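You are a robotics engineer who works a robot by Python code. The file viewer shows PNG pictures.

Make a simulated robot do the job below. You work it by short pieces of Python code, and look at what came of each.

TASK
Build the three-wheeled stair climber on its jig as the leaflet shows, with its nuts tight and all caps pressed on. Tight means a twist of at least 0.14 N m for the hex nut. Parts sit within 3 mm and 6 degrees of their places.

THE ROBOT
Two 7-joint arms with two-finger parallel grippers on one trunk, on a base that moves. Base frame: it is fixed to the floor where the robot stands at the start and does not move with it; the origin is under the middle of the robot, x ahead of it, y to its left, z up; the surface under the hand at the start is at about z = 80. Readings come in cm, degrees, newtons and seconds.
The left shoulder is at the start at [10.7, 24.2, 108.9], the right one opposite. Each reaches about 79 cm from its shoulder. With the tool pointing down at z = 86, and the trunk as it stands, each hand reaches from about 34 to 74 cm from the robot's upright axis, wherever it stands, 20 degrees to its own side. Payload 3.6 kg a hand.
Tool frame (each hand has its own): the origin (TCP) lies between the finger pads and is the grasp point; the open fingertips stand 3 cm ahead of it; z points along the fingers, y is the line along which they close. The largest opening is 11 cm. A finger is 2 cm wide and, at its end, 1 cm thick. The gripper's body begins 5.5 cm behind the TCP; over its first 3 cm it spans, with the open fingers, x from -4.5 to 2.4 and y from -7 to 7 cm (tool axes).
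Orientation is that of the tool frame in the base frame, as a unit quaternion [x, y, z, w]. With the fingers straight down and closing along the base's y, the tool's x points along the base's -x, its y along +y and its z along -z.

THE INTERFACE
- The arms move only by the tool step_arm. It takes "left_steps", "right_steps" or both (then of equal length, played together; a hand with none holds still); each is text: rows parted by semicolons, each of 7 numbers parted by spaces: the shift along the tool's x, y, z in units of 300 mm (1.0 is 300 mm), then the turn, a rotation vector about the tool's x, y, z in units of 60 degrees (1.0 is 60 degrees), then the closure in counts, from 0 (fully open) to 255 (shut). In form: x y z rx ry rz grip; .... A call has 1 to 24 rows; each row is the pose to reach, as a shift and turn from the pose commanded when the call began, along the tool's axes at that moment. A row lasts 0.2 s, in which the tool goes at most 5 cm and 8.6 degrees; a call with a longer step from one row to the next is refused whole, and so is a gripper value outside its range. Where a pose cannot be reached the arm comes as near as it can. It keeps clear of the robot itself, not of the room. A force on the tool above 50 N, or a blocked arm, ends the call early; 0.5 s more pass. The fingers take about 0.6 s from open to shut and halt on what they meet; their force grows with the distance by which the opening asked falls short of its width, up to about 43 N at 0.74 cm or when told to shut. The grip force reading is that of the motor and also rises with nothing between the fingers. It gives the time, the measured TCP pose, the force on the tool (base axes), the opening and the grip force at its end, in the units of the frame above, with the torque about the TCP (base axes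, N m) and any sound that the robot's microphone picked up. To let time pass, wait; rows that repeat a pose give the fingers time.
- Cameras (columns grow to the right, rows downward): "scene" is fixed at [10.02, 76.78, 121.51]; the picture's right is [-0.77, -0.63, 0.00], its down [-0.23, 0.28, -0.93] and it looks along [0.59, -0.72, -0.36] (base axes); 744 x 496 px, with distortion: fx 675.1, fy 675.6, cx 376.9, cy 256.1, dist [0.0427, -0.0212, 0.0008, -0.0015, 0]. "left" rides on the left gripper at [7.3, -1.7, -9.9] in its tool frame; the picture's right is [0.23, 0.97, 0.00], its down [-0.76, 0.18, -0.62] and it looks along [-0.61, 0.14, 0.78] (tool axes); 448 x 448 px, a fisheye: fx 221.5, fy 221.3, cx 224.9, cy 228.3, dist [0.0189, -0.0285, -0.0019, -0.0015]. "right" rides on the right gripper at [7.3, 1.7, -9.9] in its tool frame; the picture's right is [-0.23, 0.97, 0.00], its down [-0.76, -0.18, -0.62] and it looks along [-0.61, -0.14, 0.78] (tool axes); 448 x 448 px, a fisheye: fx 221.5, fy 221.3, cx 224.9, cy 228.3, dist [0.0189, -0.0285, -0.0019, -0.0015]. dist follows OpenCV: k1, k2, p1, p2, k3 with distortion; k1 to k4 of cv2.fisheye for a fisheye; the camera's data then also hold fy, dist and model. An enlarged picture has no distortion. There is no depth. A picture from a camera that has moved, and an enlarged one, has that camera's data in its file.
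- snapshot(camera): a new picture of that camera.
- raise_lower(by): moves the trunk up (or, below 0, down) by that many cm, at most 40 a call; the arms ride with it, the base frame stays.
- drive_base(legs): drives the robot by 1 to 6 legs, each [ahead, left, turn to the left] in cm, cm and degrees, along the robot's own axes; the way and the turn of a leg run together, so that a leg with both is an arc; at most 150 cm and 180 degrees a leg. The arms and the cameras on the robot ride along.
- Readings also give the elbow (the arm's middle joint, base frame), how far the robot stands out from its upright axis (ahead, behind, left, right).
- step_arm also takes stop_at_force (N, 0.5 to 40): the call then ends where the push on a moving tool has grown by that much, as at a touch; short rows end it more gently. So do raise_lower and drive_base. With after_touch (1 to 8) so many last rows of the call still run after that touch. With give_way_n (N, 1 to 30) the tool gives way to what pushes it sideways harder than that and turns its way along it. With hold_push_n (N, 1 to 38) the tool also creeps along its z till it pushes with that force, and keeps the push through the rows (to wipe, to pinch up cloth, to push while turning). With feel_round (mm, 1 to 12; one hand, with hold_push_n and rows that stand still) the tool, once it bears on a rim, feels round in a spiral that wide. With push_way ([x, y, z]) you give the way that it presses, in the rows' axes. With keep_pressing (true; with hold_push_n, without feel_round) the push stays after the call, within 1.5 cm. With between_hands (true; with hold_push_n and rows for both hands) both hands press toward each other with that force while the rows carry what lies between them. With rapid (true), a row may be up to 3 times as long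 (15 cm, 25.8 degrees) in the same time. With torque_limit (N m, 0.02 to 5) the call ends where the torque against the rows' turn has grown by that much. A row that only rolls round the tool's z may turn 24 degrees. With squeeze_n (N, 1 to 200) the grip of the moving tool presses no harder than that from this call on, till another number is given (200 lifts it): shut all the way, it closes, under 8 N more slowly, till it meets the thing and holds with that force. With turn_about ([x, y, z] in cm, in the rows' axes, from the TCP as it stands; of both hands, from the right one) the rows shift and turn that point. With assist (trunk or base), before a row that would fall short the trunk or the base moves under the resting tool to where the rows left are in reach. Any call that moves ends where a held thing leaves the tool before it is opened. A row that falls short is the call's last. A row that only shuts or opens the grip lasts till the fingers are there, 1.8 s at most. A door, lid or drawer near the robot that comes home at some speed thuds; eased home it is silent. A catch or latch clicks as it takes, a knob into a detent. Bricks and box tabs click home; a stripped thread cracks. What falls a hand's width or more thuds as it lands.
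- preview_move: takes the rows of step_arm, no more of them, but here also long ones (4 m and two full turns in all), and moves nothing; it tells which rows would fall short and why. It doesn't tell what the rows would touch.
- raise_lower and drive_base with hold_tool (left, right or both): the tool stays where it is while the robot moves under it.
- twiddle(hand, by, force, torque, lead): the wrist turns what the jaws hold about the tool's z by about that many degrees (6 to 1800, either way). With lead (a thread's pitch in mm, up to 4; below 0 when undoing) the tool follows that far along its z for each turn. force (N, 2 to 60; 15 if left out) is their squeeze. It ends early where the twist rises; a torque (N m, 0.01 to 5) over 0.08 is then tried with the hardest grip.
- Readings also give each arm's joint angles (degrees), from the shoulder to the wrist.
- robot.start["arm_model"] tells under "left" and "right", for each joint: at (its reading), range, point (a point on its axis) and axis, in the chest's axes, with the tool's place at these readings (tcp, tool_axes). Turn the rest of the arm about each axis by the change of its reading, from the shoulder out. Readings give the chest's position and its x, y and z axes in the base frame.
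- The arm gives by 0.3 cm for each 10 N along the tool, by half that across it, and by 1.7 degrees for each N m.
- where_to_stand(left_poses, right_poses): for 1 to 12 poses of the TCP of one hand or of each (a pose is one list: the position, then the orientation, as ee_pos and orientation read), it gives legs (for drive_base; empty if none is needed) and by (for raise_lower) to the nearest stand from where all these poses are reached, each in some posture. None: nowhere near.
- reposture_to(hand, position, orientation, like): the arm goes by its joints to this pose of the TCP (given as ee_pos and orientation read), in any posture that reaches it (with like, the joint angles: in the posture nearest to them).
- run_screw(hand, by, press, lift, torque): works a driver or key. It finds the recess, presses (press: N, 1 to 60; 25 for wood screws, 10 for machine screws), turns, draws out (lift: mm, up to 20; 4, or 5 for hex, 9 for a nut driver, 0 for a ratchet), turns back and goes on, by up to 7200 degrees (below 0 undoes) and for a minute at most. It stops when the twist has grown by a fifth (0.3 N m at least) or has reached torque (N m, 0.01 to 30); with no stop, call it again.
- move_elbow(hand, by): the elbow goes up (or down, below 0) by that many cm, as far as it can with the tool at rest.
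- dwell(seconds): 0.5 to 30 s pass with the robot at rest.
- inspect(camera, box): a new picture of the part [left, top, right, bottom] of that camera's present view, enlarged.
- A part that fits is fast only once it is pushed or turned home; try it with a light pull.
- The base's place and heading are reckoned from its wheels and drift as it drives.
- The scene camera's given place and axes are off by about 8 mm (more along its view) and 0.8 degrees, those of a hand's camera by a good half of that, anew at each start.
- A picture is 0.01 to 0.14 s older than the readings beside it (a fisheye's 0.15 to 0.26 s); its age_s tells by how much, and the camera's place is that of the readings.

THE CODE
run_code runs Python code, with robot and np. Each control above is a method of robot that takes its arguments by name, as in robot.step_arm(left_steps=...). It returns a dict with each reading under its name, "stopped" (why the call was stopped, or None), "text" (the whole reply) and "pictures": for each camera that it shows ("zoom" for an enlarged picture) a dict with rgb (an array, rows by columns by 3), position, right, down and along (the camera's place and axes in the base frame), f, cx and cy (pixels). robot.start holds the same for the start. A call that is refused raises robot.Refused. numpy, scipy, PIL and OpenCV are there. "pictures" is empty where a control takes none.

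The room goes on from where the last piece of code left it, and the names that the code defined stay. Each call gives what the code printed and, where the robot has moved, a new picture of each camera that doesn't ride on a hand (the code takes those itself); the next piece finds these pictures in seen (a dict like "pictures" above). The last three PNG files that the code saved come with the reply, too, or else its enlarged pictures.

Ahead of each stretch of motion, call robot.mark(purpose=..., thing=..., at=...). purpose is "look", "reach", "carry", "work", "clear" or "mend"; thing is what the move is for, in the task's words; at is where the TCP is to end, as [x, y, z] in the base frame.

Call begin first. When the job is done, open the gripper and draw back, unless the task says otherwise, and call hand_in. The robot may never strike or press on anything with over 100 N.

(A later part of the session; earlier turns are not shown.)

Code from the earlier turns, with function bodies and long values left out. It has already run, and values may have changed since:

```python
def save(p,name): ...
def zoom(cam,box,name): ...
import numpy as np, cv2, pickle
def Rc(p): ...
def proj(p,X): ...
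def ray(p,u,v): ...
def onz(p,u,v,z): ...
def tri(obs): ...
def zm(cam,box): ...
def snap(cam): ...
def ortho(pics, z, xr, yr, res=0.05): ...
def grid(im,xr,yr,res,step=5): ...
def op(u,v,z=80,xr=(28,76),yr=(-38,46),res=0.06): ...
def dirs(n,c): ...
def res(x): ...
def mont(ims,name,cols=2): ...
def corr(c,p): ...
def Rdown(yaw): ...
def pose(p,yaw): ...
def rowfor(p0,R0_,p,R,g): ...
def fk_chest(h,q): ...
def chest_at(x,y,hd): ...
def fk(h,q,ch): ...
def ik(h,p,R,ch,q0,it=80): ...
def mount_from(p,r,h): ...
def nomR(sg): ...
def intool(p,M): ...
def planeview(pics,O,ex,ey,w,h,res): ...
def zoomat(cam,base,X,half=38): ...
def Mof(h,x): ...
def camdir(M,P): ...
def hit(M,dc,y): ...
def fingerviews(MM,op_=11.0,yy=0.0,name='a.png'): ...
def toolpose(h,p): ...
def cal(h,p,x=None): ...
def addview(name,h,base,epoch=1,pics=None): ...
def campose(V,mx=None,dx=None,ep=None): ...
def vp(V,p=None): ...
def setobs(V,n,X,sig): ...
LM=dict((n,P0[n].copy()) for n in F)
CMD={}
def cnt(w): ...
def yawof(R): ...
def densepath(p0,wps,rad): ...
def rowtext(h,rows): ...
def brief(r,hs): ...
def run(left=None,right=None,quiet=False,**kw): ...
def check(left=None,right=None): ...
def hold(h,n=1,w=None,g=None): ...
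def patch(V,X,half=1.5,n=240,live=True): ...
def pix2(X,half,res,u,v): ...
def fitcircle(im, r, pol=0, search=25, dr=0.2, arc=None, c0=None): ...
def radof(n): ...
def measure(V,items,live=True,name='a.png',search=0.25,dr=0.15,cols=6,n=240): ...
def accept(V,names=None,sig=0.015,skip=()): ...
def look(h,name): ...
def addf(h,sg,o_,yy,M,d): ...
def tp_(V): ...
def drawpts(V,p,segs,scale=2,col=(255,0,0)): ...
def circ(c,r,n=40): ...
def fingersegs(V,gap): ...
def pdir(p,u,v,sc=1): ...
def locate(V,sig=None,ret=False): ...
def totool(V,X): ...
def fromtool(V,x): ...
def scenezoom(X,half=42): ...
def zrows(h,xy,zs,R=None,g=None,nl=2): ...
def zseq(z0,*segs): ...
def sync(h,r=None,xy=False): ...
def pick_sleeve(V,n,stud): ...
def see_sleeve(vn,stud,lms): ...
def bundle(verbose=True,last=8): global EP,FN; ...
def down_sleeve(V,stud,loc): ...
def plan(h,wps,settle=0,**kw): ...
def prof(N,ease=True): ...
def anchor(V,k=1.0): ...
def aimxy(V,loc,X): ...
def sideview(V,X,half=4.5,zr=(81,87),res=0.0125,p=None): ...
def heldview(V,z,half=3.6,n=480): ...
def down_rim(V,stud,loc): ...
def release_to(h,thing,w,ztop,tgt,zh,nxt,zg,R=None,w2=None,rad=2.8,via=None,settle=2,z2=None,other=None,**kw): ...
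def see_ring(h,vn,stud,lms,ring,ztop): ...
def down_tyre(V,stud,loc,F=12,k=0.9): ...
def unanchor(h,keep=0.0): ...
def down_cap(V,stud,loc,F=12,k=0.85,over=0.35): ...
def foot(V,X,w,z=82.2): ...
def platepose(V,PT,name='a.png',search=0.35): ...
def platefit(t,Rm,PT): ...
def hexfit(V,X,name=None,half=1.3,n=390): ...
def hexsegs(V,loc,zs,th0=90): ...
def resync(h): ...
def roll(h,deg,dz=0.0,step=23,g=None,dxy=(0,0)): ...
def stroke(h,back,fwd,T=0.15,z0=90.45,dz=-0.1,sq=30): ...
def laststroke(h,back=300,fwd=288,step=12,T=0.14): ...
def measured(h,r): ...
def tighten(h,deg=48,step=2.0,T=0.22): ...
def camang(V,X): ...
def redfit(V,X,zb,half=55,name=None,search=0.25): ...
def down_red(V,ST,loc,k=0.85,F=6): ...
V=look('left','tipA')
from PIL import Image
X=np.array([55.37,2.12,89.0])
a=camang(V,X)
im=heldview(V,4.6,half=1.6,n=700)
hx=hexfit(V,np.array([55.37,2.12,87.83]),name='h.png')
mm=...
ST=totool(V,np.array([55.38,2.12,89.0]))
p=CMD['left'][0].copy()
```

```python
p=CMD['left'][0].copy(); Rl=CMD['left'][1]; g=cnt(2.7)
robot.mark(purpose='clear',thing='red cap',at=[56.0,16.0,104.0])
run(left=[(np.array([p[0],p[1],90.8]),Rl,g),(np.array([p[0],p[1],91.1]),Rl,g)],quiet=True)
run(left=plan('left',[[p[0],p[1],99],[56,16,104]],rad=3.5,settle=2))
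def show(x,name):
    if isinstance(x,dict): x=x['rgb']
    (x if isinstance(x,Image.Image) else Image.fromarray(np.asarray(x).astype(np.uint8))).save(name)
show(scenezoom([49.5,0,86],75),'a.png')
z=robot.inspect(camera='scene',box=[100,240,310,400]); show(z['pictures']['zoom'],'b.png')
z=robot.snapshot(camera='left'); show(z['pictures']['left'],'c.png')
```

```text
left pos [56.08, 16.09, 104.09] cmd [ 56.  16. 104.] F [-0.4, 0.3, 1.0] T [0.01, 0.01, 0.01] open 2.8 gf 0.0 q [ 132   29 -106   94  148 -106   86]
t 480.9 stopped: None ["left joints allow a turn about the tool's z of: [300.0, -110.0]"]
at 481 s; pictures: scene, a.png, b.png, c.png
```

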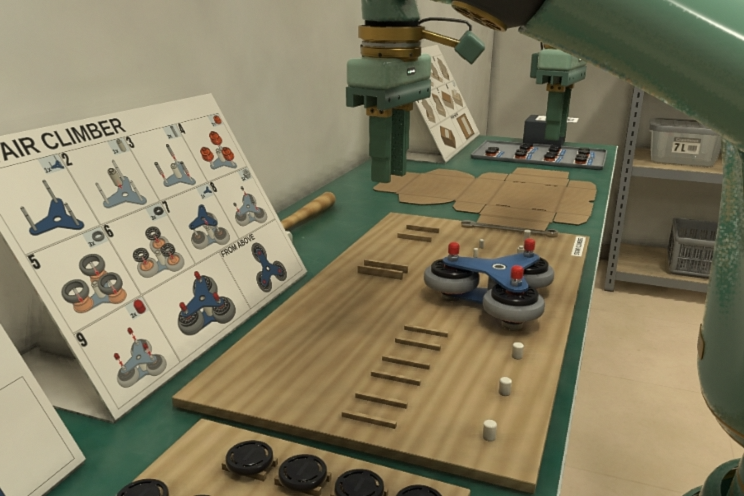

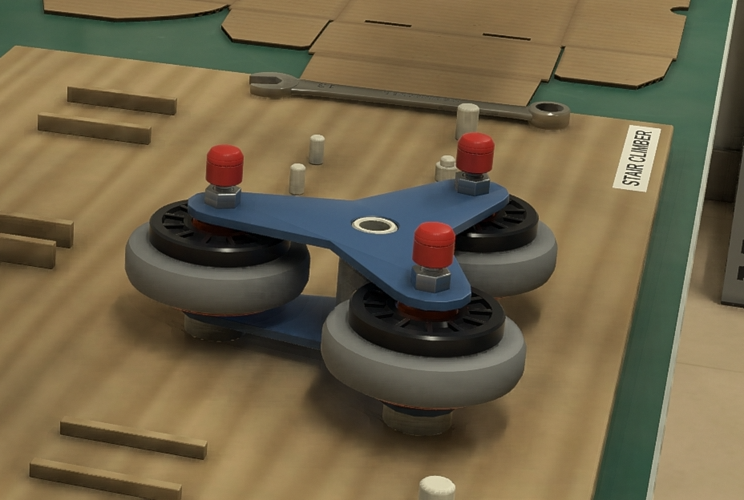

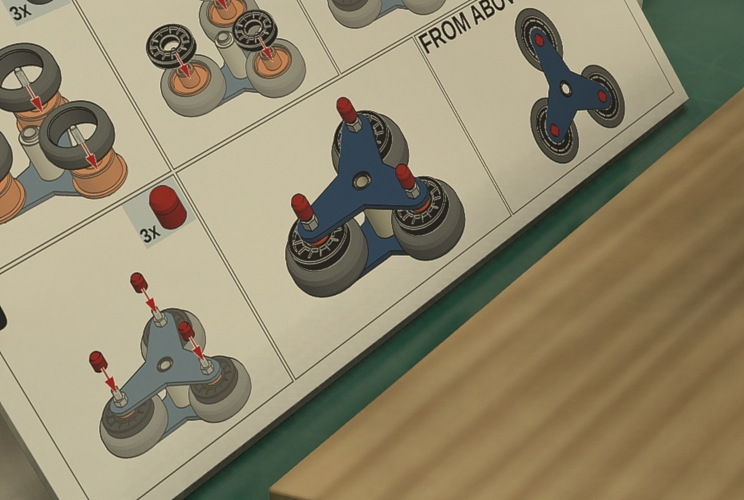

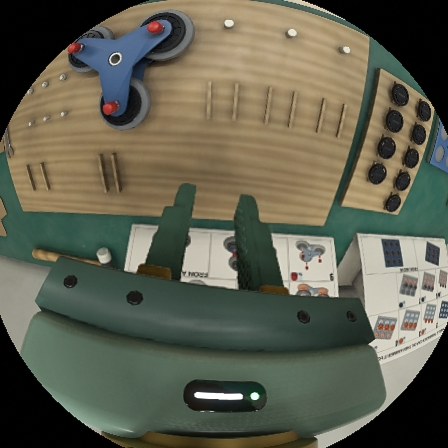

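```python
z=robot.inspect(camera='scene',box=[160,262,265,342]); show(z['pictures']['zoom'],'a.png')
z=robot.inspect(camera='scene',box=[420,232,560,332]); show(z['pictures']['zoom'],'b.png')
z1=robot.inspect(camera='left',box=[55,0,205,140])['pictures']['zoom']['rgb']
z2=robot.snapshot(camera='right')['pictures']['right']['rgb']
H=max(z1.shape[0],z2.shape[0]); c=np.zeros((H,z1.shape[1]+z2.shape[1],3),np.uint8)
c[:z1.shape[0],:z1.shape[1]]=z1; c[:z2.shape[0],z1.shape[1]:]=z2
show(c,'c.png')
```

```text
at 481 s; pictures: a.png, b.png, c.png
```

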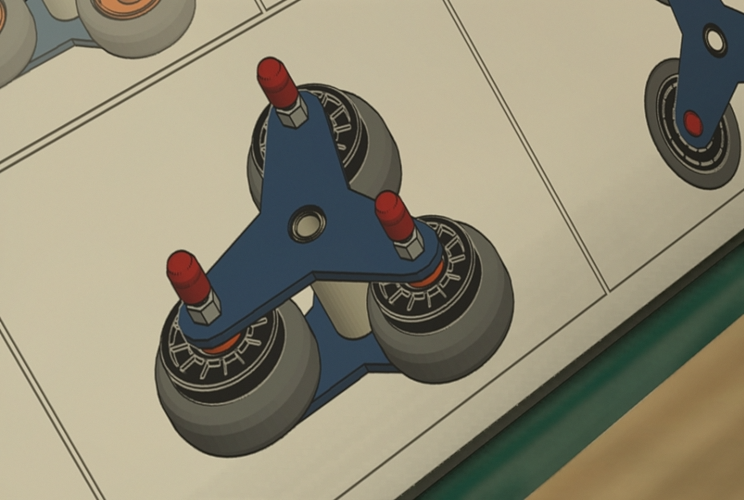

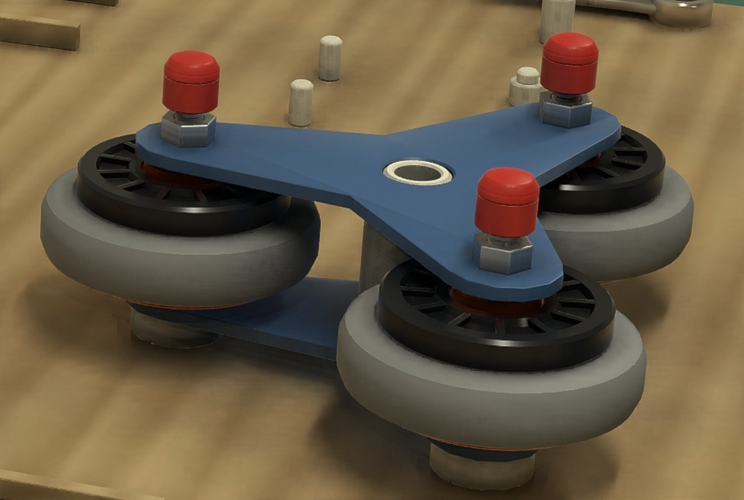

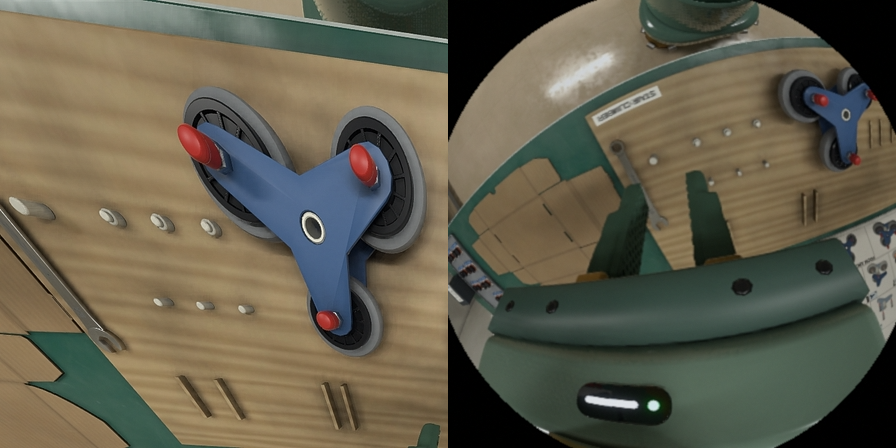

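Request:
hand_in()

```text
Handed in.
```

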